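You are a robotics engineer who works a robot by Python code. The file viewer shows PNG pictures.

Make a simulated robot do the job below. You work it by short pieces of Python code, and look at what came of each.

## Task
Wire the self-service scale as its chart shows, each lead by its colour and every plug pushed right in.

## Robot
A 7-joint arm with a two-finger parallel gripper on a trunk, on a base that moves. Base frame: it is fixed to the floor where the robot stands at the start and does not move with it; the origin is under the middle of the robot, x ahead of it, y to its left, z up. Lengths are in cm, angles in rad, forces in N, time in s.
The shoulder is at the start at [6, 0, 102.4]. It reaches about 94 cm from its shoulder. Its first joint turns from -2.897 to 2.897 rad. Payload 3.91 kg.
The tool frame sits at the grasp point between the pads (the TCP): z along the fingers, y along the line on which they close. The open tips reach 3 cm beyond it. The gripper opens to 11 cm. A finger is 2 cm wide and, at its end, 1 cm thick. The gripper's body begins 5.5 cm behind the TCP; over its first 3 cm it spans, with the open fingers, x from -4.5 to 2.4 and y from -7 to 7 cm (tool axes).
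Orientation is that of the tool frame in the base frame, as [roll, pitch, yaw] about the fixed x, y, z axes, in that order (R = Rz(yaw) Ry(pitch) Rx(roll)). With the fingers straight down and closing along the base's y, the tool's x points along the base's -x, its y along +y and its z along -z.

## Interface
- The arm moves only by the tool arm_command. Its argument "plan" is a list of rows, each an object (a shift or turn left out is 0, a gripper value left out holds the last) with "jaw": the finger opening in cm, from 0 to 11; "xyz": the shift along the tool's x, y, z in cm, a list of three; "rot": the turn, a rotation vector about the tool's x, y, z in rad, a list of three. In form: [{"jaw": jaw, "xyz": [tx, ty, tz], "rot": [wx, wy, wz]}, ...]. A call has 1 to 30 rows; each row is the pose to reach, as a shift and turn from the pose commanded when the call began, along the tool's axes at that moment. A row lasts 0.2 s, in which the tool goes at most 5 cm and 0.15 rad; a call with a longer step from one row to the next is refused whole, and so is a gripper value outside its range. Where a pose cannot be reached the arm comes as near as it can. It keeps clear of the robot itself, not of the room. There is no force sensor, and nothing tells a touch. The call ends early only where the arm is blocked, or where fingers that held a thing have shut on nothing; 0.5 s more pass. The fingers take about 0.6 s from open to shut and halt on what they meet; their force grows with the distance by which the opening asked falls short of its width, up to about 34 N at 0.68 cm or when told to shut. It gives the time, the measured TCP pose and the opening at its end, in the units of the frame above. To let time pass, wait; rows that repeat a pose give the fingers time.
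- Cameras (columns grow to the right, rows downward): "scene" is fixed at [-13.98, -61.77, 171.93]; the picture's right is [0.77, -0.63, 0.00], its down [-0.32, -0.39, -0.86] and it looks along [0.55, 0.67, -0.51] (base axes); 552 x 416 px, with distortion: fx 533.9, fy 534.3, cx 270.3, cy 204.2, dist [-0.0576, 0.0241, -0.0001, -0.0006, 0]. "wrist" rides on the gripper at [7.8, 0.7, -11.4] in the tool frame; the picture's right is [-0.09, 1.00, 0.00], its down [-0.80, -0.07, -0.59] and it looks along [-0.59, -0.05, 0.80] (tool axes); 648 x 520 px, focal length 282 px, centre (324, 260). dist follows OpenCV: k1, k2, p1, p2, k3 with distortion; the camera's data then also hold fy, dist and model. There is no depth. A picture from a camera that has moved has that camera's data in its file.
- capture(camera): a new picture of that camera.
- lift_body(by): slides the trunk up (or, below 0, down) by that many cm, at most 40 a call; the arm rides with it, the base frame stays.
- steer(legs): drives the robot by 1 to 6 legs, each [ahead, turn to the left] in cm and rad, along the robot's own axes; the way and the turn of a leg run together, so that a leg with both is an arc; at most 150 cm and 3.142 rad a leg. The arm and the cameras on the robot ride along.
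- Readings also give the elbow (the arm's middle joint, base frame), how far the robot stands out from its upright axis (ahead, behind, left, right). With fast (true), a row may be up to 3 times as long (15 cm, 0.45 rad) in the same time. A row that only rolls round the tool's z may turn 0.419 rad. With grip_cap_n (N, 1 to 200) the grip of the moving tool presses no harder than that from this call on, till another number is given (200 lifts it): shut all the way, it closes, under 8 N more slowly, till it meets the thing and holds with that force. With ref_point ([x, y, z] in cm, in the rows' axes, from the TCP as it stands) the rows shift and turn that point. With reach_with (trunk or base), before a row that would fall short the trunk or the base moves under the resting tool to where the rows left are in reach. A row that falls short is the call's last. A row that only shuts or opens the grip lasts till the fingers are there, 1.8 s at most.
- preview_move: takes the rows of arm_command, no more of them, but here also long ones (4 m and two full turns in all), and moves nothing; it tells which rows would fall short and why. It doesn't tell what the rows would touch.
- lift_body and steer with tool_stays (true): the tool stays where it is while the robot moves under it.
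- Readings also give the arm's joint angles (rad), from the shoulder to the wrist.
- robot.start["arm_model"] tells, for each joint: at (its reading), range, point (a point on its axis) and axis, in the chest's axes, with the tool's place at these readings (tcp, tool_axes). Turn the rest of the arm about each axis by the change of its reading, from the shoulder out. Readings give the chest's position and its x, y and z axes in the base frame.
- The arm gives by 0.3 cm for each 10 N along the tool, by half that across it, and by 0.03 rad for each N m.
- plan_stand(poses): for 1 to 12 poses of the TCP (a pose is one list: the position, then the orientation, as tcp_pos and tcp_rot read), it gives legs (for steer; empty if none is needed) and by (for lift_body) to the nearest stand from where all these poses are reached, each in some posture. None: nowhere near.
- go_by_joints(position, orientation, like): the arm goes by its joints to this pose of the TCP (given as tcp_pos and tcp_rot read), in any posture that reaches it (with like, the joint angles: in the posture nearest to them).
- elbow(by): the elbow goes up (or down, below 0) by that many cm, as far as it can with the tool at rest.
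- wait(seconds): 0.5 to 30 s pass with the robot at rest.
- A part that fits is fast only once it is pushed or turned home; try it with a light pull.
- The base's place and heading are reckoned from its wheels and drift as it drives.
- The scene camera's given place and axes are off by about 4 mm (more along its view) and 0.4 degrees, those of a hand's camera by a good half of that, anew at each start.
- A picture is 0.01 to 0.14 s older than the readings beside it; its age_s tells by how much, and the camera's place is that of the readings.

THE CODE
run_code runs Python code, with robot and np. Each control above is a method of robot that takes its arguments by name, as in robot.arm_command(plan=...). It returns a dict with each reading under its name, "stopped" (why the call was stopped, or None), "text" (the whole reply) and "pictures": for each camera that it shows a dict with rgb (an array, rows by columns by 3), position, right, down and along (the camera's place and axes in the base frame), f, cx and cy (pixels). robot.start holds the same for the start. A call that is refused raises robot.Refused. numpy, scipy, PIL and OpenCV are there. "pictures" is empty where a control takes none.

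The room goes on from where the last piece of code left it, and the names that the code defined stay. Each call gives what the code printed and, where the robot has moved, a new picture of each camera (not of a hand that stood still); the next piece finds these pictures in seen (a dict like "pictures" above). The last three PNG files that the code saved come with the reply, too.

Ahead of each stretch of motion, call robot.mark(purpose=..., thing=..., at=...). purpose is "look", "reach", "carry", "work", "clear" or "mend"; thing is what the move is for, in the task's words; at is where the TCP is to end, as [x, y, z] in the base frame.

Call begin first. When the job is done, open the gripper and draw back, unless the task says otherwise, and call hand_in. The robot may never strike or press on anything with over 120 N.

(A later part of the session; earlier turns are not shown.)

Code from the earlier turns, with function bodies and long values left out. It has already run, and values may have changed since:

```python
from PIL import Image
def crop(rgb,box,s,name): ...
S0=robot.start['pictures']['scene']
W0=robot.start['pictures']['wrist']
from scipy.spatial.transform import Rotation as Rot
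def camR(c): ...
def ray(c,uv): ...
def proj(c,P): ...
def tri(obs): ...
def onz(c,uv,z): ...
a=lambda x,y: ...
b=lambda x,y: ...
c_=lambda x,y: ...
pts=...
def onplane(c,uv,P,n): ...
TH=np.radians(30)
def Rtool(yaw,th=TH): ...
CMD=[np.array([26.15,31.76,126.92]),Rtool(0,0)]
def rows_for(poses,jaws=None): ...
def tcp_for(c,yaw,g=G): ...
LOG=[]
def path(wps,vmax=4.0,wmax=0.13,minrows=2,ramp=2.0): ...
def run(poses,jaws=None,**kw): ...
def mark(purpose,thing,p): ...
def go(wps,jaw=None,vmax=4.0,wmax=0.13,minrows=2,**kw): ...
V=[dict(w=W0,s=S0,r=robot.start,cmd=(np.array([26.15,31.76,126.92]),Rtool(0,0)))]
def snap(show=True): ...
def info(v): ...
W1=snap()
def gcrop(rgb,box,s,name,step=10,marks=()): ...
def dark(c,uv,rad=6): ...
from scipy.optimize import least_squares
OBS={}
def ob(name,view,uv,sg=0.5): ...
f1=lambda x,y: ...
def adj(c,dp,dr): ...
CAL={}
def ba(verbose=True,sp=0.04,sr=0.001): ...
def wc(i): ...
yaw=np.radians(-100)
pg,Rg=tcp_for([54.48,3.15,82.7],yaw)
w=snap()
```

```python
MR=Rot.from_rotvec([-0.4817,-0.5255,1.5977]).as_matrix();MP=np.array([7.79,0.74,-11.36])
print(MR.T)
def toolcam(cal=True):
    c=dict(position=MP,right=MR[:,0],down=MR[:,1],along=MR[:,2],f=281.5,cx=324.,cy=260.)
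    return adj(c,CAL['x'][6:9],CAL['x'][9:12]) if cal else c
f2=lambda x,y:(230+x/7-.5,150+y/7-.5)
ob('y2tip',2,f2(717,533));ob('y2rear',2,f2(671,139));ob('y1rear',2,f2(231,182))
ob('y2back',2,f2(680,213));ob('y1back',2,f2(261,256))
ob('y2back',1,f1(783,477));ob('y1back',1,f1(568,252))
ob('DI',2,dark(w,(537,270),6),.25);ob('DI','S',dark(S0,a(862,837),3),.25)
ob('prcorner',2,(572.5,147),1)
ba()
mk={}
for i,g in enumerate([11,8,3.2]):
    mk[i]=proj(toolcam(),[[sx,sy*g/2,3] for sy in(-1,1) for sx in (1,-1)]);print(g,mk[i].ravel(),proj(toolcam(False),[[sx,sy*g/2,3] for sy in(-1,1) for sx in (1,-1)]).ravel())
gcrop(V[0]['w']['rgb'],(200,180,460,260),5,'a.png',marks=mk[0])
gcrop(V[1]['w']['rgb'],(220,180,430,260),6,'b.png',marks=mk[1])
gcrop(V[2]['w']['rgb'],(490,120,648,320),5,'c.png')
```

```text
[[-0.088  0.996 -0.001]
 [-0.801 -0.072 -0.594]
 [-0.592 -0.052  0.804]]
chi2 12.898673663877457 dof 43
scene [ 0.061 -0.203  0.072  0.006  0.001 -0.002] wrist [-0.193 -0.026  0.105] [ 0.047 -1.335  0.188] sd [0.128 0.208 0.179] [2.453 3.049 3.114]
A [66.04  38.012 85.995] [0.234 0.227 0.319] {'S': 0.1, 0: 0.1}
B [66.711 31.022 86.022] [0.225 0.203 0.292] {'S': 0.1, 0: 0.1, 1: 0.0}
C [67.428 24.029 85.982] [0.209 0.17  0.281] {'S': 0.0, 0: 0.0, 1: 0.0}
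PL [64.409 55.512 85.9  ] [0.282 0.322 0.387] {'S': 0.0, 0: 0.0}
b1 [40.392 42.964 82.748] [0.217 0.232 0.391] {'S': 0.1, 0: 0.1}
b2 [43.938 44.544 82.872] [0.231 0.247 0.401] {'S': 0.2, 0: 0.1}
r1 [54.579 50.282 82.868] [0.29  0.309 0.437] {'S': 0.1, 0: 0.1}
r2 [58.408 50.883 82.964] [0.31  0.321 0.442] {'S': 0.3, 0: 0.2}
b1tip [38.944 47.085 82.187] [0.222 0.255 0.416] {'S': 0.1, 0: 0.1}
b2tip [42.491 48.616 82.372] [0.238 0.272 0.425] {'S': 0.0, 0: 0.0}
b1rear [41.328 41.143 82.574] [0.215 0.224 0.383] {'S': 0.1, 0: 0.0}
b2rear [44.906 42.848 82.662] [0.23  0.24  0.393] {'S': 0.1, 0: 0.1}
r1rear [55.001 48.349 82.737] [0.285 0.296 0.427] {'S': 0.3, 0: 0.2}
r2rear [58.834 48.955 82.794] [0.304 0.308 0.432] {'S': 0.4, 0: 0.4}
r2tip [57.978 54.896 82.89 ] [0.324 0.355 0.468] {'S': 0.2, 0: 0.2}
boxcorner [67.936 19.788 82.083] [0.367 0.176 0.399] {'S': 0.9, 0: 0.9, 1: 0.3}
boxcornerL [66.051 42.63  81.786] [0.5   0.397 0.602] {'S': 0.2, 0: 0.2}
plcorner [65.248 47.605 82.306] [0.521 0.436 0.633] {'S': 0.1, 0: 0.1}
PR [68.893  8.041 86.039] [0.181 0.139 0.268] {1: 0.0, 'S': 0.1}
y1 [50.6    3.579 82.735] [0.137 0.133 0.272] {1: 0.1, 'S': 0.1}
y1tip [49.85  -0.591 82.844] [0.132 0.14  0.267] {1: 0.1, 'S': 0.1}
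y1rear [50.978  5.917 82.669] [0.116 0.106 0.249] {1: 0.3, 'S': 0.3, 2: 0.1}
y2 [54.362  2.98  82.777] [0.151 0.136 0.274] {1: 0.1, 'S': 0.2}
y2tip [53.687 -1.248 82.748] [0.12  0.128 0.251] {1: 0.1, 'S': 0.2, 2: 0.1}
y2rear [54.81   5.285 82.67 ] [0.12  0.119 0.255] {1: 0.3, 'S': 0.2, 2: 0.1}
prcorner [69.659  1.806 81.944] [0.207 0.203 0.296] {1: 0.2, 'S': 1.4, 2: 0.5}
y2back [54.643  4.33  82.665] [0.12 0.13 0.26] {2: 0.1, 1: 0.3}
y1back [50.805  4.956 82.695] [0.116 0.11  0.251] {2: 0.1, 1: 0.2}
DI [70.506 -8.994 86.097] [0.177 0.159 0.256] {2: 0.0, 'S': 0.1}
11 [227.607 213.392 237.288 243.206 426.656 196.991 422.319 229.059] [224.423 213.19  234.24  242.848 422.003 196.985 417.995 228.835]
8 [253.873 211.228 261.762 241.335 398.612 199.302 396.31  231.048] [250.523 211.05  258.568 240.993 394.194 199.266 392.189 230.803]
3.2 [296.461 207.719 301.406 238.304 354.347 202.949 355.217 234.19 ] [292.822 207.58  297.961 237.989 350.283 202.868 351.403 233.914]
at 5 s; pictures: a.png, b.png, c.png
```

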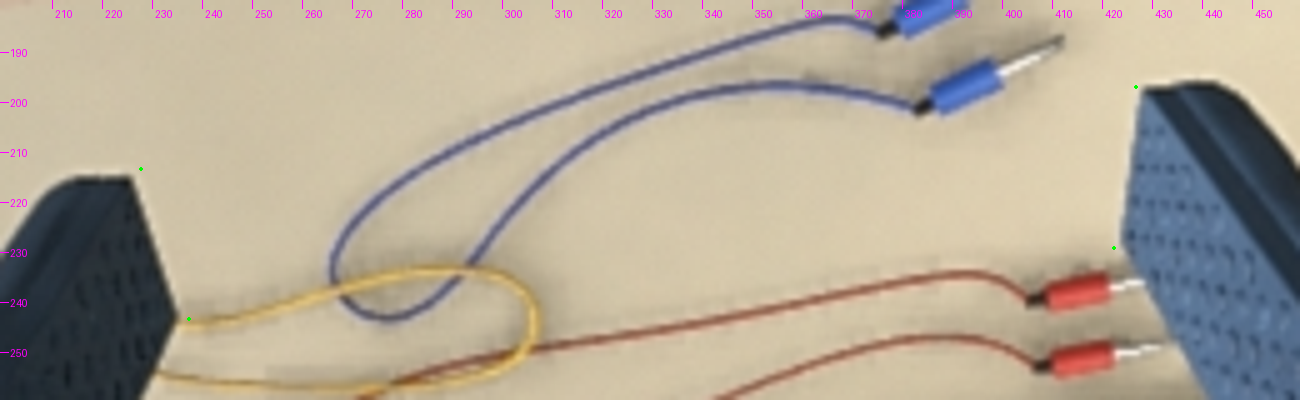

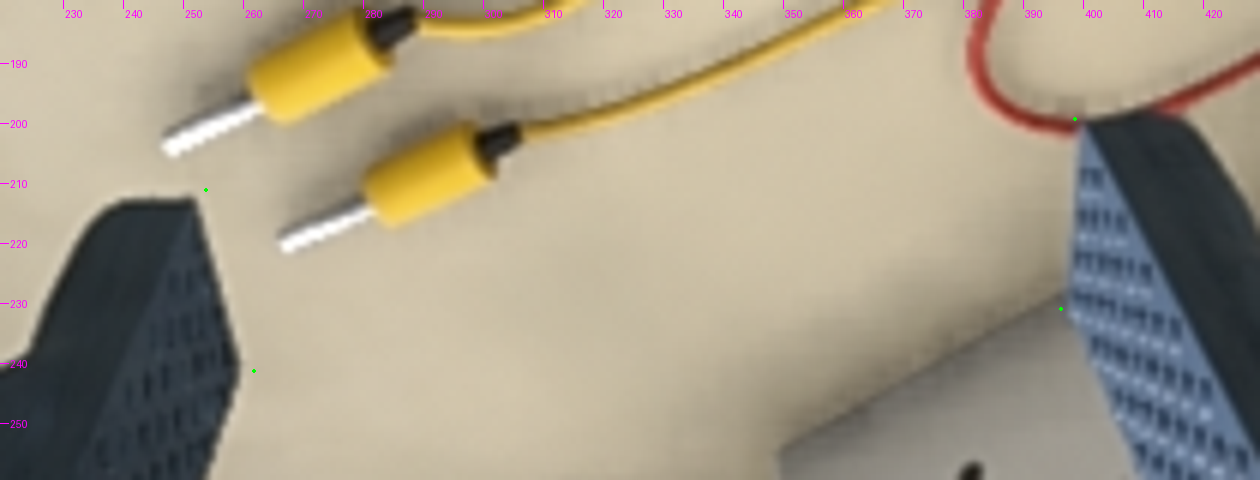

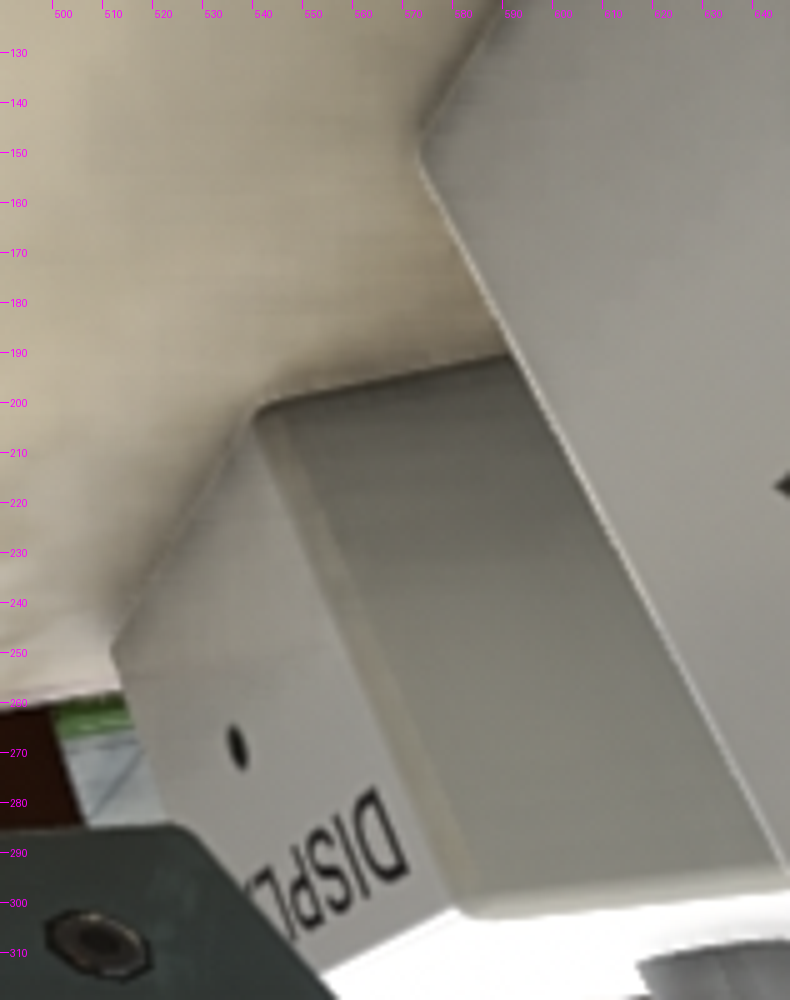

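```python
FING=[(11,[(225.7,214.5),(235.2,242.8),(427.9,197.3),(423.8,228.2)]),(8,[(251.8,212.3),(259.5,241),(400,199.7),(397.6,230.3)]),(3.2,[(294.2,208.8),(299.4,238),(355.8,203.4),None])]
def ba(verbose=True,sp=0.05,sr=0.001,show=None):
    names=[k for k,o in OBS.items() if len(o)>=2]
    views=sorted({v for k in names for v in OBS[k] if v!='S'})
    raw=lambda v:S0 if v=='S' else V[v]['w']
    X0=[CAL['X'][k] if k in CAL['X'] else tri([(raw(v),uv) for v,(uv,_) in OBS[k].items()])[0] for k in names]
    nv=len(views);T0=toolcam(False)
    def cams(x):
        C={'S':adj(S0,x[0:3],x[3:6])}
        for i,v in enumerate(views):
            e=x[15+6*i:21+6*i];C[v]=adj(V[v]['w'],x[6:9]+e[:3],x[9:12]+e[3:])
        return C
    D={}
    for v in ['S']+views:
        idx=[i for i,k in enumerate(names) if v in OBS[k]]
        D[v]=(idx,np.array([OBS[names[i]][v][0] for i in idx]),np.array([OBS[names[i]][v][1] for i in idx]))
    def res(x):
        C=cams(x);X=x[15+6*nv:].reshape(-1,3)
        out=[x[0:3]/np.array([.4,.4,.7]),x[3:6]/.007,x[6:9]/np.array([.23,.23,.4]),x[9:12]/.004,x[12:15]/np.array([.1,.1,.05]),(x[15:15+6*nv].reshape(-1,6)/np.array([sp]*3+[sr]*3)).ravel()]
        T=adj(T0,x[6:9],x[9:12])
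        for g,us in FING:
            q=proj(T,[[sx*(1+x[12]),sy*(g/2+.08+x[13]),3+x[14]] for sy in(-1,1) for sx in (1,-1)])
            out+= [(qq-u)/1.0 for qq,u in zip(q,us) if u is not None]
        for v,c in C.items():
            idx,uv,sg=D[v]
            out.append(((np.atleast_2d(proj(c,X[idx]))-uv)/sg[:,None]).ravel())
        return np.concatenate(out)
    x0=np.concatenate([np.zeros(15+6*nv),np.ravel(X0)])
    s=least_squares(res,x0,x_scale='jac');x=s.x
    sd=np.sqrt(np.diag(np.linalg.inv(s.jac.T@s.jac)))
    X=x[15+6*nv:].reshape(-1,3);SD=sd[15+6*nv:].reshape(-1,3)
    CAL.update(x=x[:15],C=cams(x),X=dict(zip(names,X)),E=dict(zip(views,x[15:15+6*nv].reshape(-1,6))))
    if verbose:
        print('chi2',round(2*s.cost,1),'dof',len(s.fun)-len(x),'wrist',x[6:9],x[9:12]*1000,'sd',sd[6:9],sd[9:12]*1000,'fing',x[12:15])
        for k,p,e in zip(names,X,SD):
            if (show is None and not k.startswith('_')) or (show and k in show): print(k,p,e,{v:round(float(np.linalg.norm(proj(CAL['C'][v],p)-uv)),1) for v,(uv,_) in OBS[k].items()})
SOCK=['A','B','C','PL','PR','DI']
ba(show=SOCK+['y2','y2tip','y2rear','y2back','y1','y1tip','y1rear','y1back'])
print(CAL['E'])
PLUG=dict(r=0.7,h=1.45,pin=2.75,pr=0.3,sr=0.3,sl=1.0)
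def plugcircles(c,d):
    d=np.array(d)/np.linalg.norm(d);u=np.cross(d,[0.1,0.3,1]);u/=np.linalg.norm(u);v=np.cross(d,u)
    t=np.linspace(0,2*np.pi,40)[:,None];ring=np.cos(t)*u+np.sin(t)*v;Q=PLUG
    return [c-d*Q['h']+Q['r']*ring,c+d*Q['h']+Q['r']*ring,c+d*(Q['h']+Q['pin'])+Q['pr']*ring,c-d*(Q['h']+Q['sl'])+Q['sr']*ring]
def overlay(rgb,cam,curves,name,box=None,size=1000,pad=15):
    from PIL import ImageDraw
    U=[np.atleast_2d(proj(cam,c)) for c in curves]
    if box is None:
        al=np.vstack(U);box=(int(al[:,0].min()-pad),int(al[:,1].min()-pad),int(al[:,0].max()+pad),int(al[:,1].max()+pad))
    s=max(1,size//max(box[2]-box[0],box[3]-box[1]))
    gcrop(rgb,box,s,name);im=Image.open(name);d=ImageDraw.Draw(im)
    for u in U:
        P=[((x-box[0]+.5)*s,(y-box[1]+.5)*s) for x,y in u]
        for x,y in P: d.ellipse([x-1,y-1,x+1,y+1],fill=(0,255,0))
    im.save(name);print(name,'box',box,'scale',s)
X=CAL['X'];d=X['y2tip']-X['y2rear'];d[2]=0;d/=np.linalg.norm(d);c=X['y2back']+d*1.45
print(c,np.degrees(np.arctan2(d[1],d[0])))
overlay(V[1]['w']['rgb'],wc(1),plugcircles(c,d),'a.png',pad=8)
overlay(V[2]['w']['rgb'],wc(2),plugcircles(c,d),'b.png',pad=8)
```

```text
chi2 13.4 dof 65 wrist [-0.167 -0.036  0.1  ] [-0.459 -1.554  0.906] sd [0.052 0.049 0.108] [1.987 2.734 2.408] fing [-0.039  0.021 -0.001]
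A [66.07  38.017 86.018] [0.195 0.164 0.213] {'S': 0.1, 0: 0.1}
B [66.739 31.025 86.042] [0.182 0.142 0.178] {'S': 0.1, 0: 0.1, 1: 0.0}
C [67.454 24.032 86.   ] [0.163 0.121 0.162] {'S': 0.0, 0: 0.0, 1: 0.0}
PL [64.442 55.516 85.934] [0.254 0.242 0.288] {'S': 0.0, 0: 0.0}
PR [68.918  8.04  86.052] [0.13  0.122 0.134] {1: 0.0, 'S': 0.1}
y1 [50.621  3.588 82.737] [0.1   0.133 0.154] {1: 0.1, 'S': 0.1}
y1tip [49.868 -0.584 82.844] [0.097 0.141 0.146] {1: 0.1, 'S': 0.1}
y1rear [51.003  5.924 82.668] [0.064 0.103 0.104] {1: 0.3, 'S': 0.2, 2: 0.1}
y2 [54.384  2.986 82.78 ] [0.113 0.135 0.156] {1: 0.1, 'S': 0.2}
y2tip [53.707 -1.243 82.75 ] [0.066 0.131 0.109] {1: 0.1, 'S': 0.2, 2: 0.1}
y2rear [54.834  5.291 82.673] [0.058 0.117 0.113] {1: 0.3, 'S': 0.2, 2: 0.1}
y2back [54.666  4.335 82.667] [0.059 0.13  0.122] {2: 0.1, 1: 0.3}
y1back [50.829  4.961 82.693] [0.065 0.109 0.108] {2: 0.1, 1: 0.2}
DI [70.521 -9.003 86.108] [0.111 0.154 0.109] {2: 0.0, 'S': 0.1}
{0: array([ 0.001, -0.003,  0.   ,  0.   ,  0.   ,  0.   ]), 1: array([-0.004,  0.016,  0.003, -0.   ,  0.   , -0.   ]), 2: array([-0.009, -0.013, -0.001,  0.   , -0.   ,  0.   ])}
[54.42   2.907 82.667] -99.78027083320322
a.png box (257, 191, 315, 229) scale 17
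b.png box (307, 157, 347, 235) scale 12
at 5 s; pictures: a.png, b.png
```

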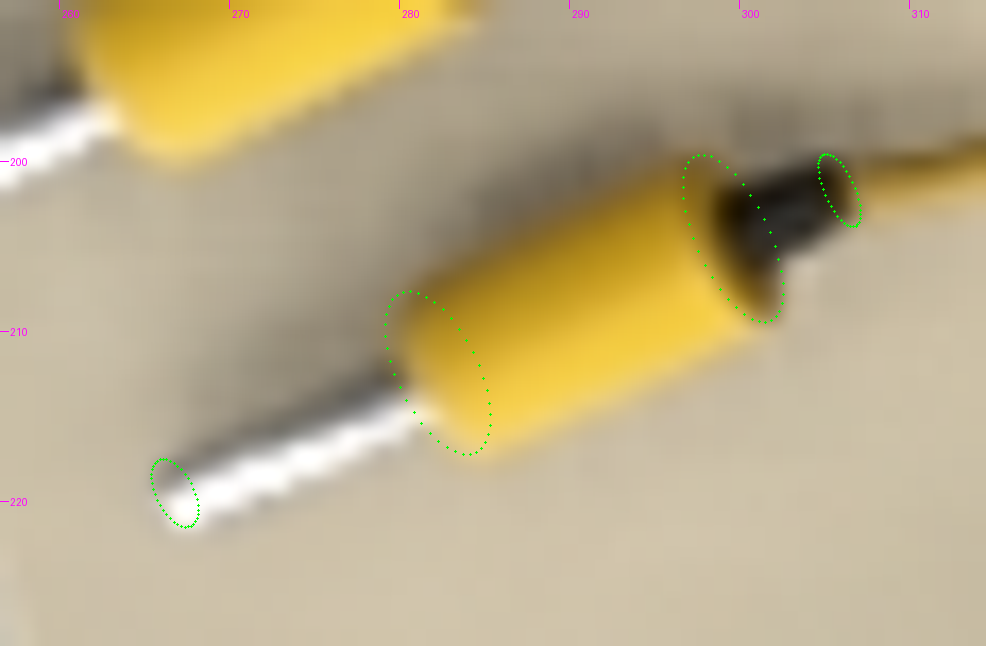

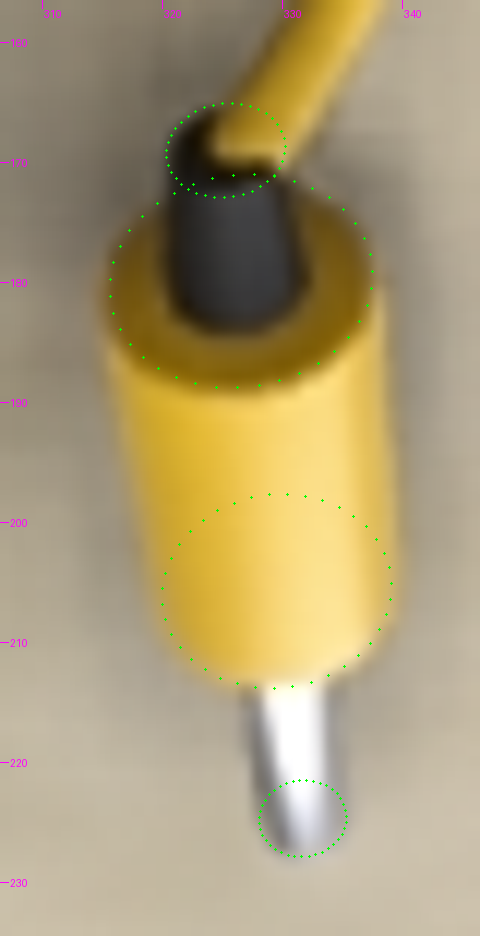

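```python
PLUG.update(r=0.75,h=1.42,pin=2.8)
def toolpose(i):
    """actual tool pose as the calibrated wrist camera implies it"""
    C=wc(i);T=toolcam();R=camR(C)@camR(T).T;return C['position']-R@T['position'],R
def corr(p,R,i=-1):
    """command that gives the actual pose p,R, from the offset seen at view i"""
    pa,Ra=toolpose(i);pc,Rc=V[i]['cmd'];return np.array(p)+(pc-pa),R
G=np.array([0.0,0,2.9])
c=np.array([54.425,2.93,82.70]);yaw=np.radians(-99.8)
pg,Rg=corr(*tcp_for(c,yaw,G))
mark('reach','yellow lead, first plug',pg)
r=go([(pg,Rg)],vmax=2.0)
r=run([(pg,Rg)],[0])
w=snap()
D0=np.array([-np.cos(TH),0,np.sin(TH)])
overlay(w['rgb'],toolcam(),plugcircles(G,D0),'a.png',box=(285,170,370,270))
```

```text
rows 4 stopped None t 6.7 cmd [54.836  4.375 85.197] meas-cmd [ 0.034 -0.035 -0.047] rot err [-0.004  0.002 -0.004] gap 3.2
  joints [-0.585, 0.775, -0.419, 1.751, -0.243, 0.899, 2.162] elbow [31.17, 14.62, 127.13] chest [0.13, 0.02, 102.33]
rows 1 stopped None t 7.2 cmd [54.836  4.375 85.197] meas-cmd [ 0.054 -0.035 -0.057] rot err [-0.003  0.002 -0.003] gap 1.35
  joints [-0.585, 0.775, -0.419, 1.751, -0.243, 0.901, 2.162] elbow [31.17, 14.62, 127.13] chest [0.13, 0.01, 102.33]
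view [3] cam in cmd tool [  7.854   0.704 -11.432] in meas tool [  7.809   0.604 -11.522] rot [-0.485 -0.53   1.596] [-0.484 -0.525  1.596]
a.png box (285, 170, 370, 270) scale 10
at 7 s; pictures: scene, wrist, a.png
```

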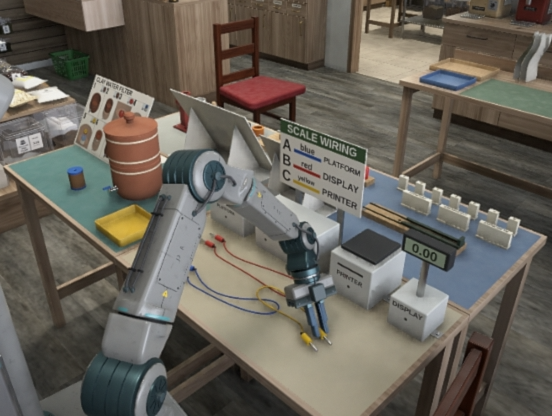

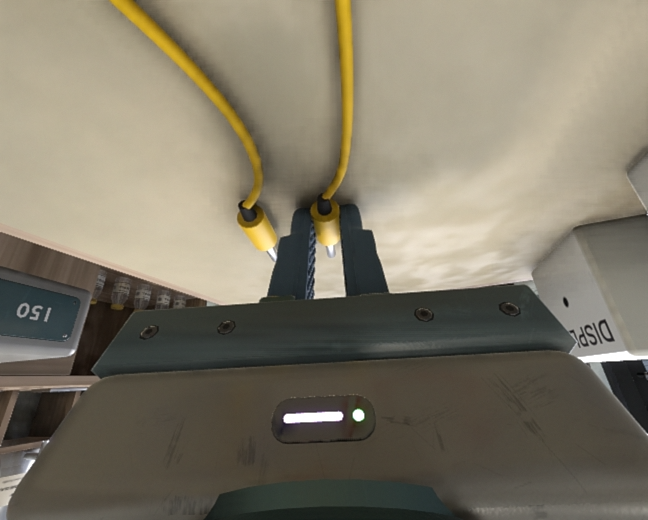

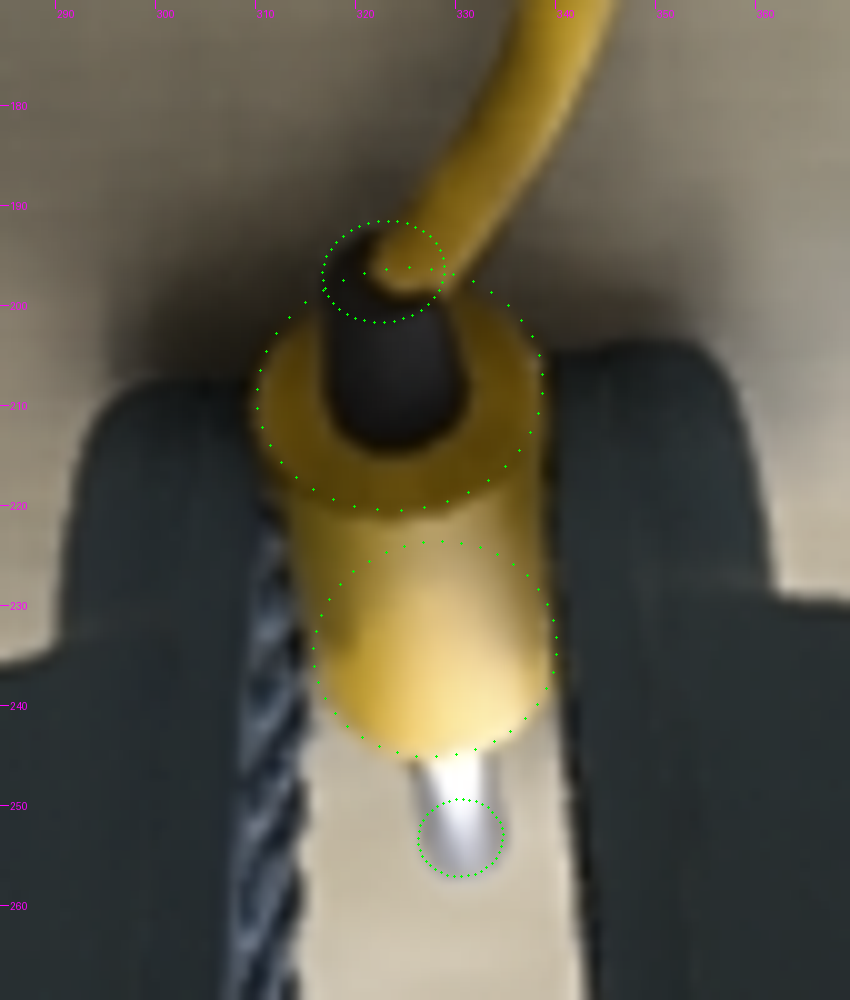

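```python
ob('DI',3,dark(w,(566,303),9),.25)
YB=np.radians(5.38);NB=np.array([np.cos(YB),np.sin(YB),0]);LB=np.array([-NB[1],NB[0],0]);UP=np.array([0,0,1.])
TIP=PLUG['h']+PLUG['pin']
sC=CAL['X']['C'].copy();sC[2]=86.03
pre=tcp_for(sC-NB*(TIP+1.5),YB,G)
mark('carry','yellow lead, first plug to socket C',pre[0])
r=go([tcp_for(c+[0,0.6,3.5],np.radians(-95),G),tcp_for([56.5,16,88],np.radians(-35),G),pre],vmax=3.0,wmax=0.14)
w=snap()
overlay(w['rgb'],toolcam(),plugcircles(G,D0),'a.png',box=(285,180,370,290))
```

```text
rows 16 stopped None t 11.0 cmd [60.316 23.36  88.541] meas-cmd [ 0.014  0.1   -0.051] rot err [ 0.001 -0.004 -0.004] gap 1.35
  joints [-0.503, 0.609, -0.038, 1.868, -0.784, 0.237, 1.114] elbow [27.61, 11.85, 131.53] chest [0.12, 0.01, 102.33]
view [4] cam in cmd tool [  7.759   0.737 -11.383] in meas tool [  7.706   0.592 -11.475] rot [-0.483 -0.532  1.6  ] [-0.482 -0.526  1.598]
a.png box (285, 180, 370, 290) scale 9
at 11 s; pictures: scene, wrist, a.png
```

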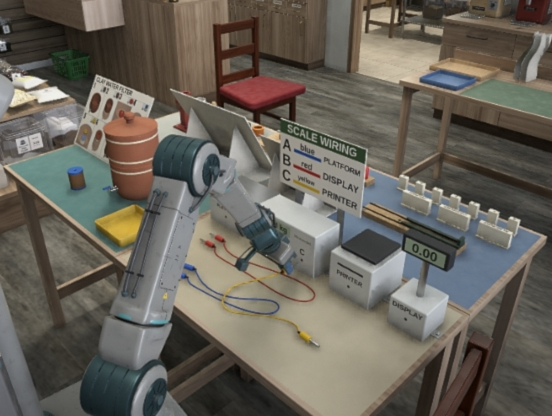

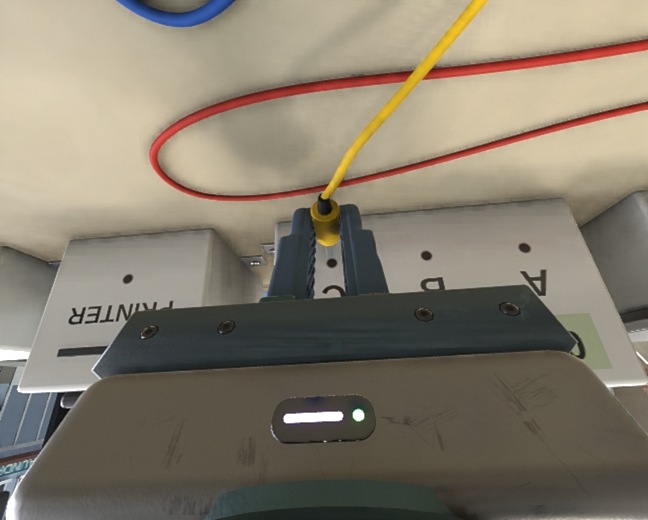

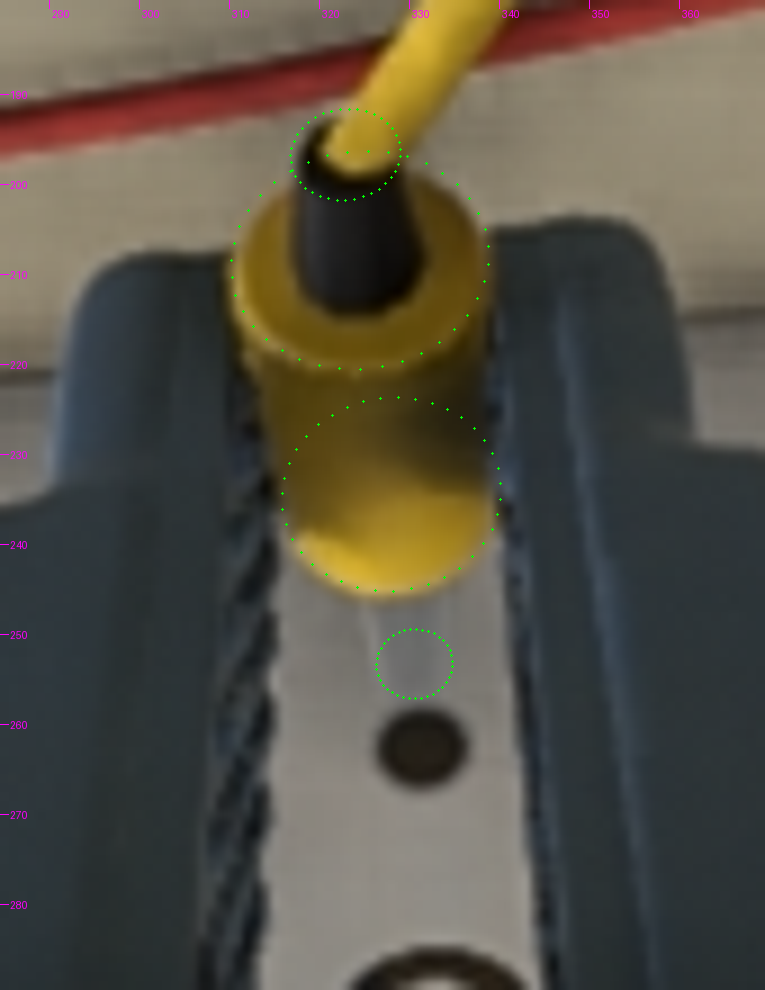

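```python
def addsock(i,names,rad=9):
    for k in names:
        uv=proj(wc(i),CAL['X'][k]);u=dark(V[i]['w'],uv,rad);print(k,'pred',uv,'seen',u);ob(k,i%len(V),u,.25)
addsock(4,['A','B','PR']);addsock(4,['C'],6)
ba(show=SOCK);print(CAL['E'])
def tiperr(i,s,g=None,d=None):
    g=G if g is None else g; d=D0 if d is None else d
    p,R=toolpose(i);tip=p+R@(g+d*TIP);e=np.array(s)-tip;dd=R@d
    print('socket minus tip: ahead %.3f left %.3f up %.3f; plug dir left %.4f up %.4f'%(e@NB,e@LB,e[2],dd@LB,dd[2]));return e
e=tiperr(4,CAL['X']['C'])
```

```text
A pred [526.347 244.601] seen [524.099 247.419]
B pred [427.719 252.37 ] seen [426.003 255.235]
PR pred [129.088 274.979] seen [127.453 278.527]
C pred [332.786 259.282] seen [331.437 262.55 ]
chi2 24.2 dof 75 wrist [-0.167 -0.091  0.148] [-3.503 -1.644  4.49 ] sd [0.036 0.044 0.07 ] [1.62  1.822 1.822] fing [-0.042  0.007 -0.002]
A [66.217 37.922 86.167] [0.114 0.103 0.096] {'S': 0.2, 0: 0.1, 4: 0.0}
B [66.846 30.937 86.192] [0.111 0.071 0.092] {'S': 0.1, 0: 0.1, 1: 0.0, 4: 0.0}
C [67.509 23.959 86.182] [0.114 0.056 0.087] {'S': 0.1, 0: 0.0, 1: 0.0, 4: 0.1}
PL [64.605 55.406 86.127] [0.197 0.163 0.213] {'S': 0.0, 0: 0.0}
PR [68.957  7.988 86.213] [0.094 0.075 0.079] {1: 0.1, 'S': 0.0, 4: 0.0}
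DI [70.545 -9.028 86.235] [0.08  0.116 0.069] {2: 0.1, 'S': 0.2, 3: 0.1}
{0: array([-0.01 ,  0.004,  0.001, -0.   , -0.   ,  0.   ]), 1: array([ 0.011,  0.047,  0.011, -0.001,  0.   ,  0.   ]), 2: array([ 0.04 ,  0.015, -0.027, -0.   ,  0.001,  0.   ]), 3: array([-0.04 , -0.004,  0.035,  0.   , -0.001,  0.   ]), 4: array([ 0.034, -0.054, -0.012,  0.   ,  0.   ,  0.   ])}
socket minus tip: ahead 1.528 left -0.038 up 0.079; plug dir left -0.0045 up 0.0044
at 11 s; pictures: none, as the robot has not moved
```

```python
p1=CMD[0]+NB*1.25-LB*0.05+UP*0.06
mark('carry','yellow lead, first plug to socket C',p1)
r=go([(p1,CMD[1])],vmax=1.5)
w=snap()
overlay(w['rgb'],toolcam(),plugcircles(G,D0)[2:3],'a.png',box=(310,235,350,275))
addsock(5,['A','B','PR']);ba(show=SOCK);e=tiperr(5,CAL['X']['C'])
```

```text
rows 3 stopped None t 11.9 cmd [61.565 23.427 88.601] meas-cmd [ 0.005  0.133 -0.091] rot err [ 0.001 -0.004 -0.005] gap 1.35
  joints [-0.466, 0.628, -0.005, 1.826, -0.766, 0.262, 1.079] elbow [28.57, 11.24, 131.01] chest [0.13, 0.0, 102.33]
view [5] cam in cmd tool [  7.924   0.768 -11.271] in meas tool [  7.846   0.577 -11.395] rot [-0.484 -0.531  1.602] [-0.483 -0.524  1.599]
a.png box (310, 235, 350, 275) scale 25
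A pred [534.983 240.607] seen [534.929 239.673]
B pred [431.137 249.126] seen [431.153 248.102]
PR pred [116.134 274.46 ] seen [117.512 273.142]
chi2 27.4 dof 81 wrist [-0.167 -0.081  0.128] [-3.093 -1.561  3.707] sd [0.034 0.043 0.066] [1.555 1.731 1.706] fing [-0.041  0.012 -0.003]
A [66.22  37.954 86.123] [0.107 0.097 0.083] {'S': 0.1, 0: 0.1, 4: 0.1, 5: 0.0}
B [66.873 30.966 86.14 ] [0.104 0.062 0.078] {'S': 0.1, 0: 0.1, 1: 0.0, 4: 0.0, 5: 0.1}
C [67.529 23.978 86.139] [0.11  0.046 0.078] {'S': 0.1, 0: 0.0, 1: 0.0, 4: 0.1}
PL [64.612 55.456 86.065] [0.193 0.157 0.205] {'S': 0.0, 0: 0.0}
PR [68.988  7.992 86.171] [0.09  0.067 0.072] {1: 0.1, 'S': 0.0, 4: 0.1, 5: 0.1}
DI [70.572 -9.036 86.218] [0.077 0.11  0.065] {2: 0.1, 'S': 0.2, 3: 0.1}
socket minus tip: ahead 0.374 left 0.046 up 0.061; plug dir left -0.0048 up 0.0048
at 12 s; pictures: scene, wrist, a.png
```

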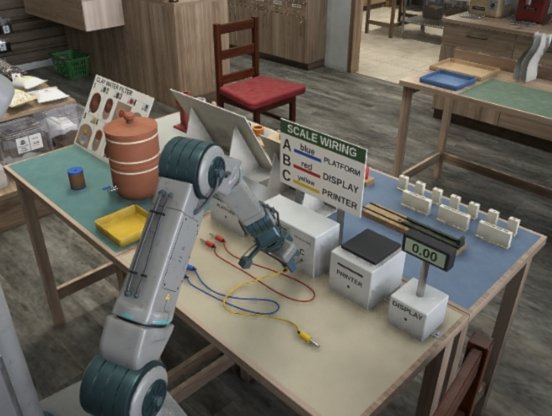

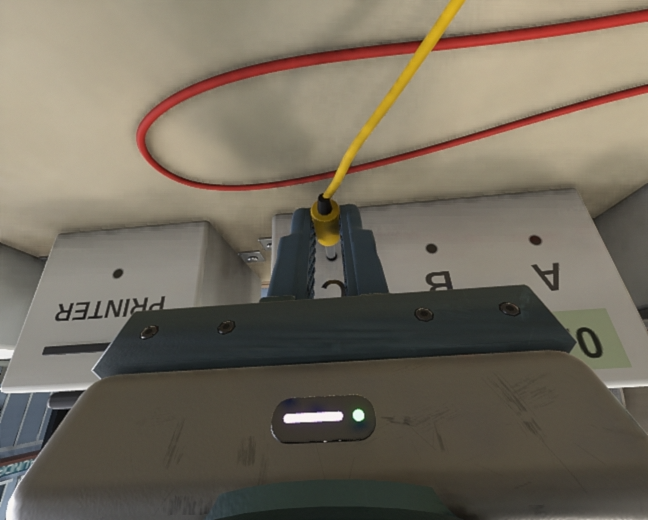

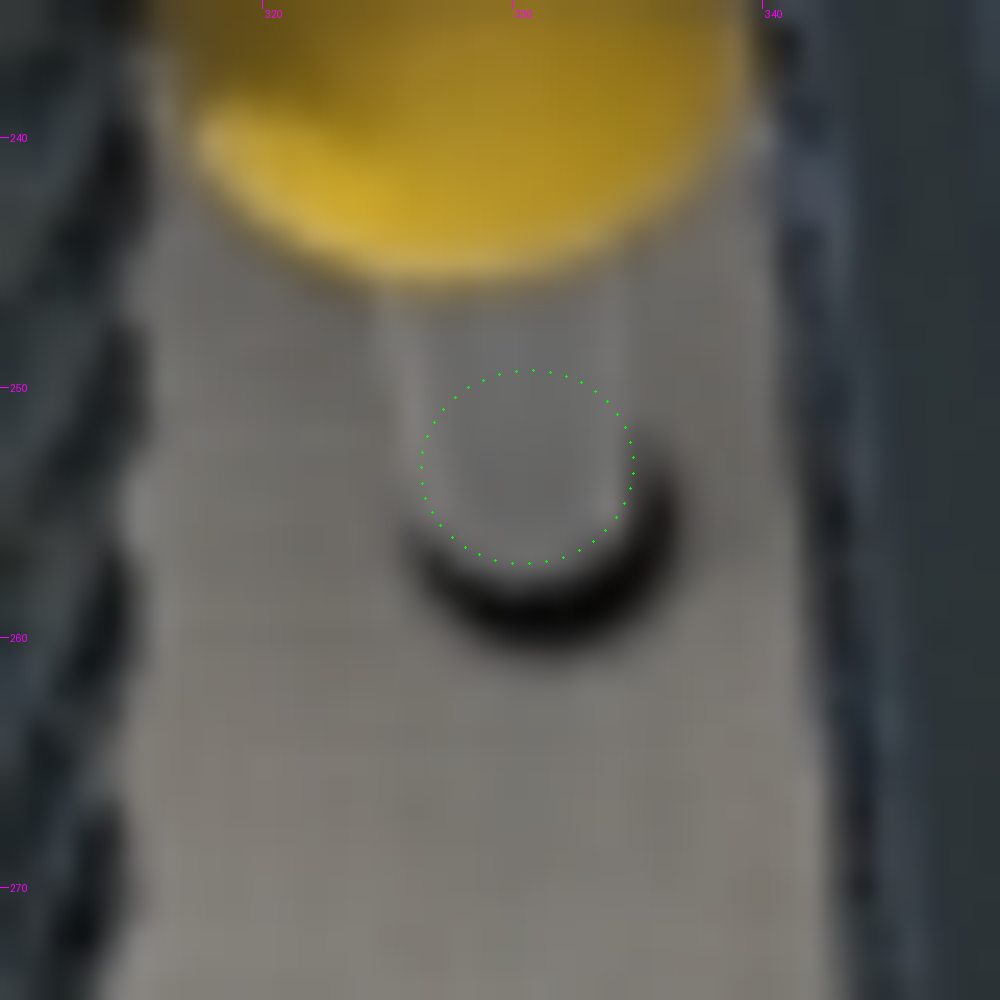

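```python
pm=CMD[0]+LB*0.02+UP*0.04   # on the axis, tip 0.35 short
mark('work','yellow lead, first plug into socket C',pm+NB*3.3)
r=run([(pm+NB*x,CMD[1]) for x in (0.15,0.5,0.95,1.4)])
w=snap()
overlay(w['rgb'],toolcam(),plugcircles(G,D0),'a.png',box=(295,185,360,275))
addsock(6,['A','B','PR']);ba(show=['C']);e=tiperr(6,CAL['X']['C'])
```

```text
rows 4 stopped None t 13.2 cmd [62.957 23.579 88.641] meas-cmd [-0.037  0.061 -0.241] rot err [ 0.002 -0.001 -0.002] gap 1.35
  joints [-0.419, 0.654, 0.044, 1.77, -0.742, 0.297, 1.025] elbow [29.7, 10.76, 130.21] chest [0.11, 0.01, 102.33]
view [6] cam in cmd tool [  7.757   0.838 -11.37 ] in meas tool [  7.595   0.763 -11.574] rot [-0.48  -0.526  1.597] [-0.479 -0.525  1.595]
a.png box (295, 185, 360, 275) scale 11
A pred [545.578 229.449] seen [547.16  230.417]
B pred [434.589 238.221] seen [436.217 239.288]
PR pred [ 99.131 264.233] seen [101.    265.954]
chi2 33.6 dof 87 wrist [-0.181 -0.084  0.105] [-3.415 -0.809  4.107] sd [0.033 0.043 0.064] [1.518 1.684 1.651] fing [-0.039  0.017 -0.003]
C [67.524 24.011 86.176] [0.108 0.041 0.075] {'S': 0.1, 0: 0.1, 1: 0.0, 4: 0.0}
socket minus tip: ahead -1.064 left -0.009 up 0.087; plug dir left -0.0015 up -0.0013
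at 13 s; pictures: scene, wrist, a.png
```

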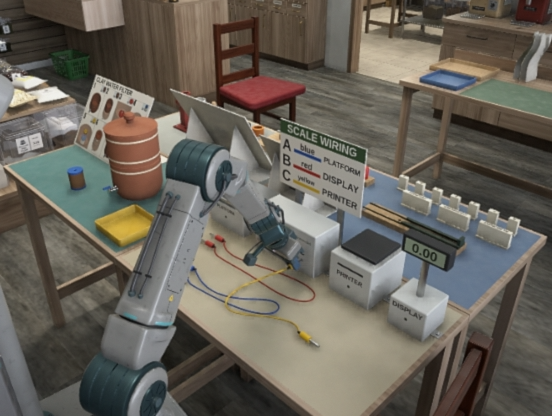

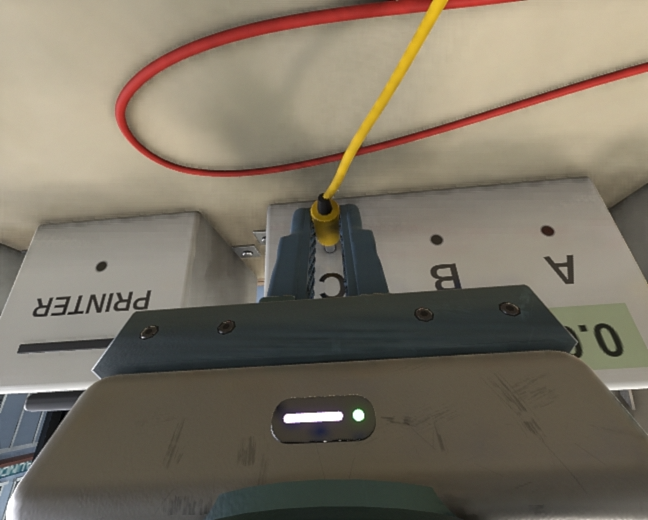

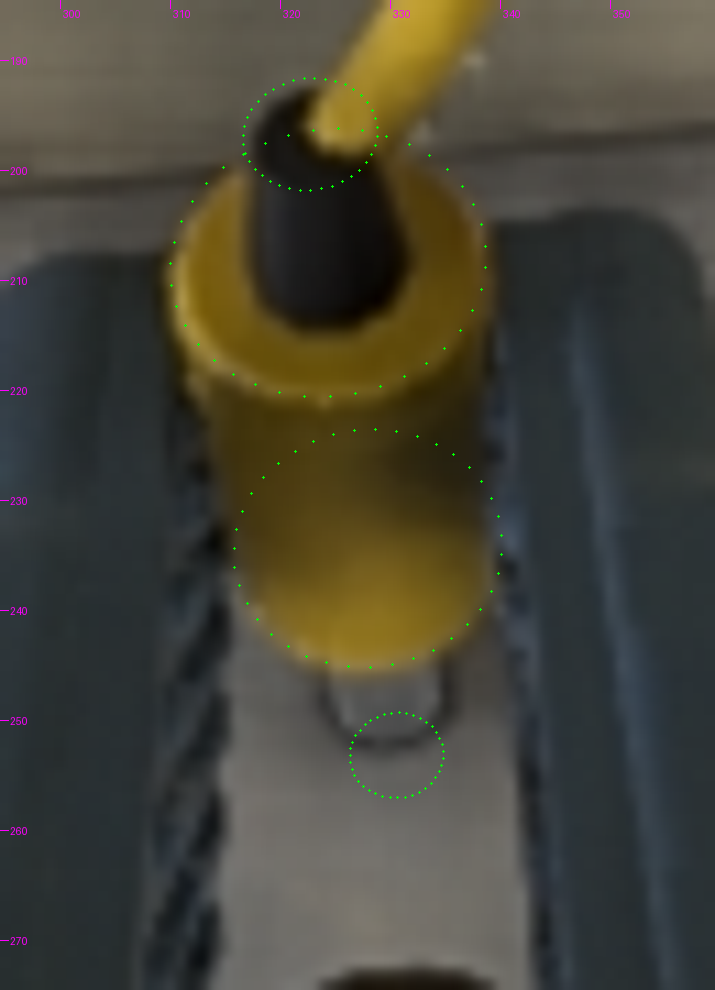

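```python
def relpose(i,names=None,rad=10):
    """tool pose from the sockets seen in view i (with weak priors)"""
    i=i%len(V);c0=adj(V[i]['w'],CAL['x'][6:9],CAL['x'][9:12])
    U=[dark(V[i]['w'],proj(c0,CAL['X'][k]),rad) for k in names];X=np.array([CAL['X'][k] for k in names])
    f=lambda e:np.concatenate([((np.atleast_2d(proj(adj(c0,e[:3],e[3:]),X))-U)/.15).ravel(),e[:3]/.08,e[3:]/.0012])
    e=least_squares(f,np.zeros(6)).x;CAL['C'][i]=adj(c0,e[:3],e[3:])
r=run([(pm+NB*x,CMD[1]) for x in (1.8,2.4,2.9,3.25,3.45)])
w=snap()
overlay(w['rgb'],toolcam(),plugcircles(G,D0),'a.png',box=(295,185,360,275))
relpose(7,['A','B','PR']);e=tiperr(7,CAL['X']['C'])
gcrop(V[-1]['s']['rgb'],(265,235,325,285),14,'b.png')
```

```text
rows 5 stopped None t 14.5 cmd [64.998 23.771 88.641] meas-cmd [-0.278  0.139 -0.031] rot err [0.003 0.008 0.001] gap 1.35
  joints [-0.37, 0.691, 0.094, 1.698, -0.716, 0.339, 0.965] elbow [31.03, 10.03, 129.21] chest [0.02, 0.07, 102.35]
view [7] cam in cmd tool [  7.948   0.794 -11.654] in meas tool [  7.792   0.666 -11.488] rot [-0.476 -0.517  1.599] [-0.479 -0.526  1.596]
a.png box (295, 185, 360, 275) scale 11
socket minus tip: ahead -2.836 left 0.003 up 0.104; plug dir left 0.0003 up -0.0088
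at 14 s; pictures: scene, wrist, a.png, b.png
```

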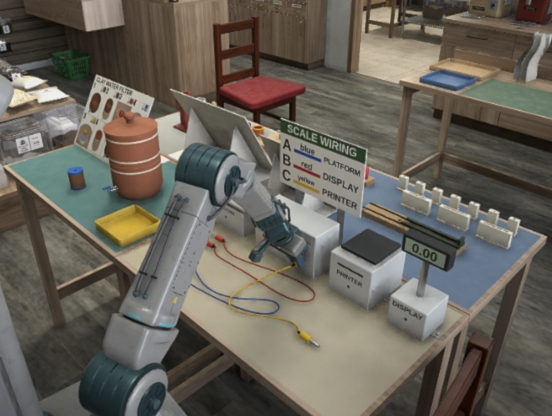

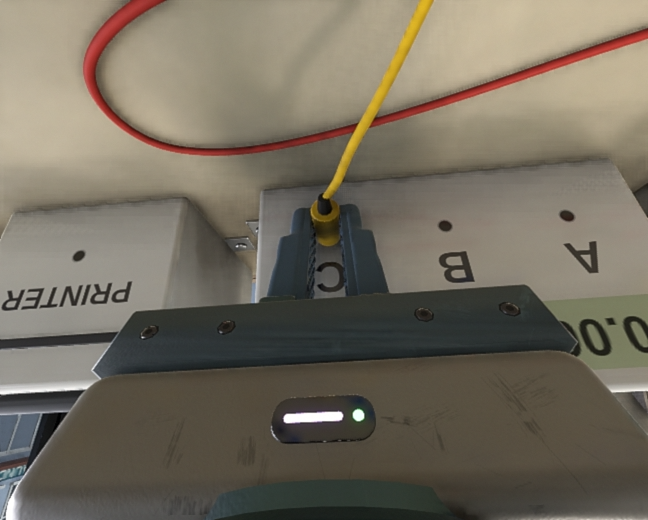

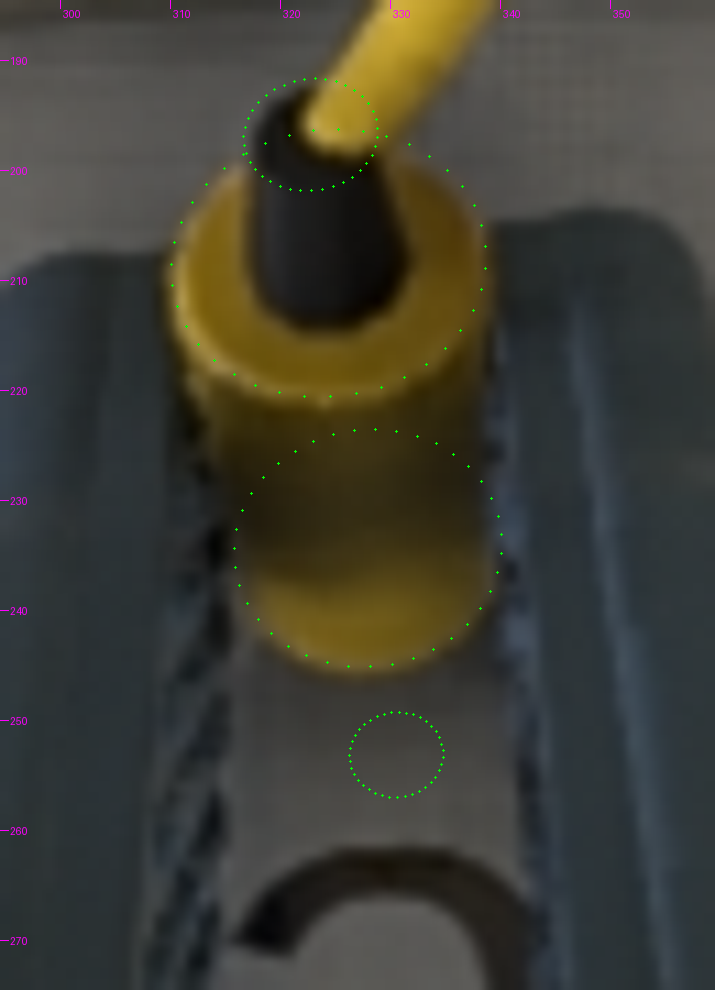

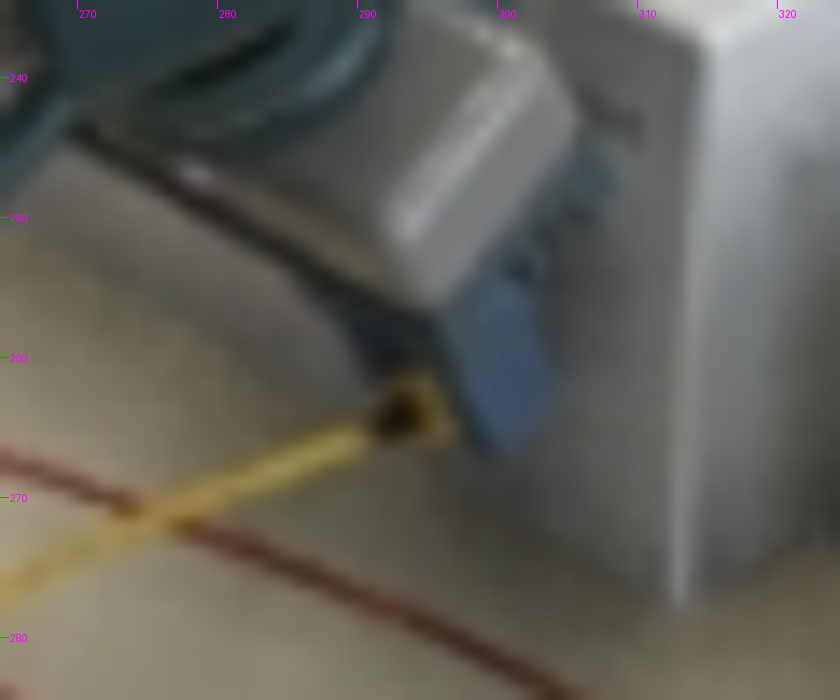

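```python
r=run([(pm+NB*3.75,CMD[1])]);w=snap();relpose(-1,['A','B','PR']);e=tiperr(-1,CAL['X']['C'])
overlay(w['rgb'],toolcam(),plugcircles(G,D0),'a.png',box=(295,185,360,275),size=600)
mark('work','yellow lead, light pull on the plug in socket C',pm+NB*3.0)
r=run([(pm+NB*x,CMD[1]) for x in (3.3,3.0)]);w=snap();relpose(-1,['A','B','PR']);e=tiperr(-1,CAL['X']['C'])
overlay(w['rgb'],toolcam(),plugcircles(G,D0),'b.png',box=(295,185,360,275),size=600)
```

```text
rows 1 stopped None t 14.8 cmd [65.297 23.799 88.641] meas-cmd [-0.407  0.071 -0.041] rot err [ 0.002  0.008 -0.   ] gap 1.35
  joints [-0.368, 0.695, 0.096, 1.691, -0.712, 0.344, 0.962] elbow [31.21, 10.26, 129.32] chest [-0.0, 0.06, 102.36]
view [8] cam in cmd tool [  8.074   0.849 -11.703] in meas tool [  7.796   0.754 -11.48 ] rot [-0.474 -0.519  1.601] [-0.479 -0.526  1.598]
socket minus tip: ahead -2.967 left 0.001 up 0.108; plug dir left -0.0015 up -0.0089
a.png box (295, 185, 360, 275) scale 6
rows 2 stopped None t 15.4 cmd [64.55  23.729 88.641] meas-cmd [ 0.31   0.121 -0.091] rot err [ 0.005 -0.001  0.   ] gap 1.35
  joints [-0.386, 0.688, 0.075, 1.707, -0.724, 0.321, 0.981] elbow [30.96, 10.4, 129.75] chest [-0.09, 0.08, 102.47]
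view [9] cam in cmd tool [  7.53    0.786 -11.297] in meas tool [  7.747   0.73  -11.544] rot [-0.485 -0.524  1.6  ] [-0.48  -0.526  1.597]
socket minus tip: ahead -2.989 left 0.007 up 0.093; plug dir left -0.0000 up 0.0004
b.png box (295, 185, 360, 275) scale 6
at 15 s; pictures: scene, wrist, a.png, b.png
```

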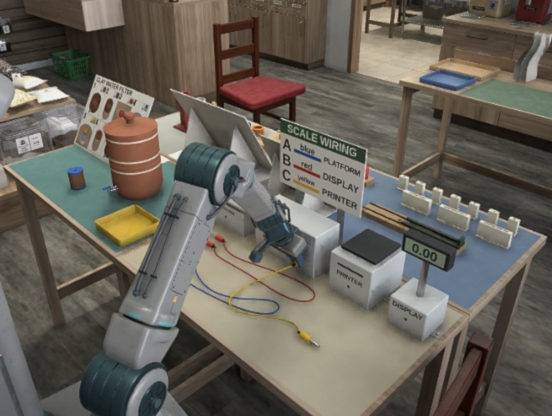

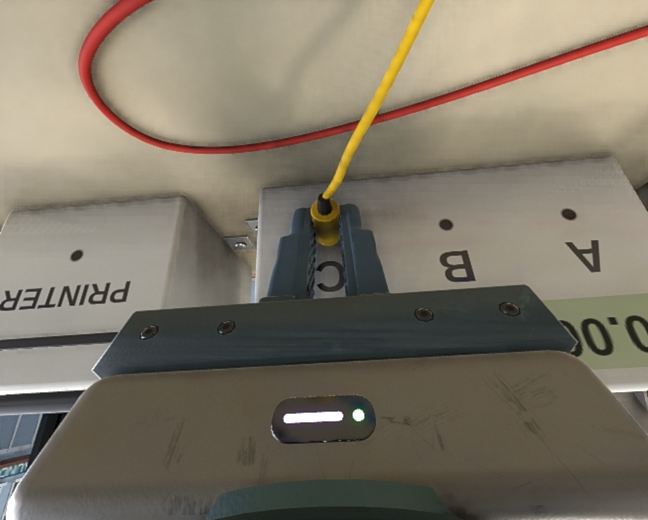

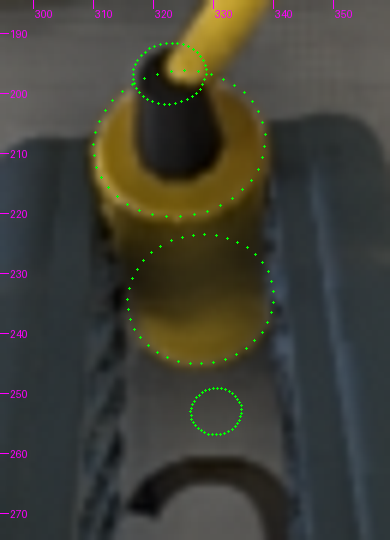

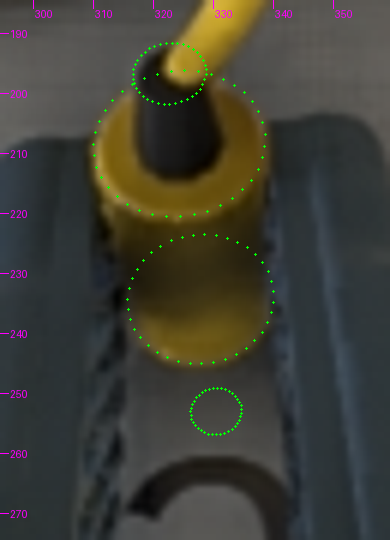

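```python
mark('work','yellow lead, press the plug home in socket C',pm+NB*3.4)
r=run([(pm+NB*x,CMD[1]) for x in (3.6,4.05)]);w=snap();relpose(-1,['A','B','PR']);e=tiperr(-1,CAL['X']['C'])
overlay(w['rgb'],toolcam(),plugcircles(G,D0),'a.png',box=(295,185,360,275),size=600)
X=CAL['X'];d=X['y1tip']-X['y1rear'];d[2]=0;d/=np.linalg.norm(d);c=X['y1back']+d*1.42
print(c,np.degrees(np.arctan2(d[1],d[0])),X['y2back'])
overlay(V[-1]['s']['rgb'],CAL['C']['S'],plugcircles(c,d),'b.png',size=700)
overlay(S0['rgb'],CAL['C']['S'],plugcircles(c,d),'c.png',size=700)
```

```text
rows 2 stopped None t 16.1 cmd [65.595 23.827 88.641] meas-cmd [-0.705  0.043 -0.041] rot err [-0.002  0.009 -0.002] gap 1.35
  joints [-0.346, 0.7, 0.127, 1.686, -0.75, 0.36, 0.988] elbow [31.44, 9.65, 129.13] chest [-0.11, -0.04, 102.38]
view [10] cam in cmd tool [  8.179   0.794 -11.81 ] in meas tool [  7.664   0.651 -11.425] rot [-0.474 -0.521  1.598] [-0.483 -0.526  1.597]
socket minus tip: ahead -2.993 left 0.003 up 0.108; plug dir left -0.0011 up -0.0085
a.png box (295, 185, 360, 275) scale 6
[50.676  3.584 82.762] -100.04357922515125 [54.749  4.363 82.755]
b.png box (284, 316, 332, 366) scale 14
c.png box (284, 316, 332, 366) scale 14
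at 16 s; pictures: scene, wrist, a.png, b.png, c.png
```

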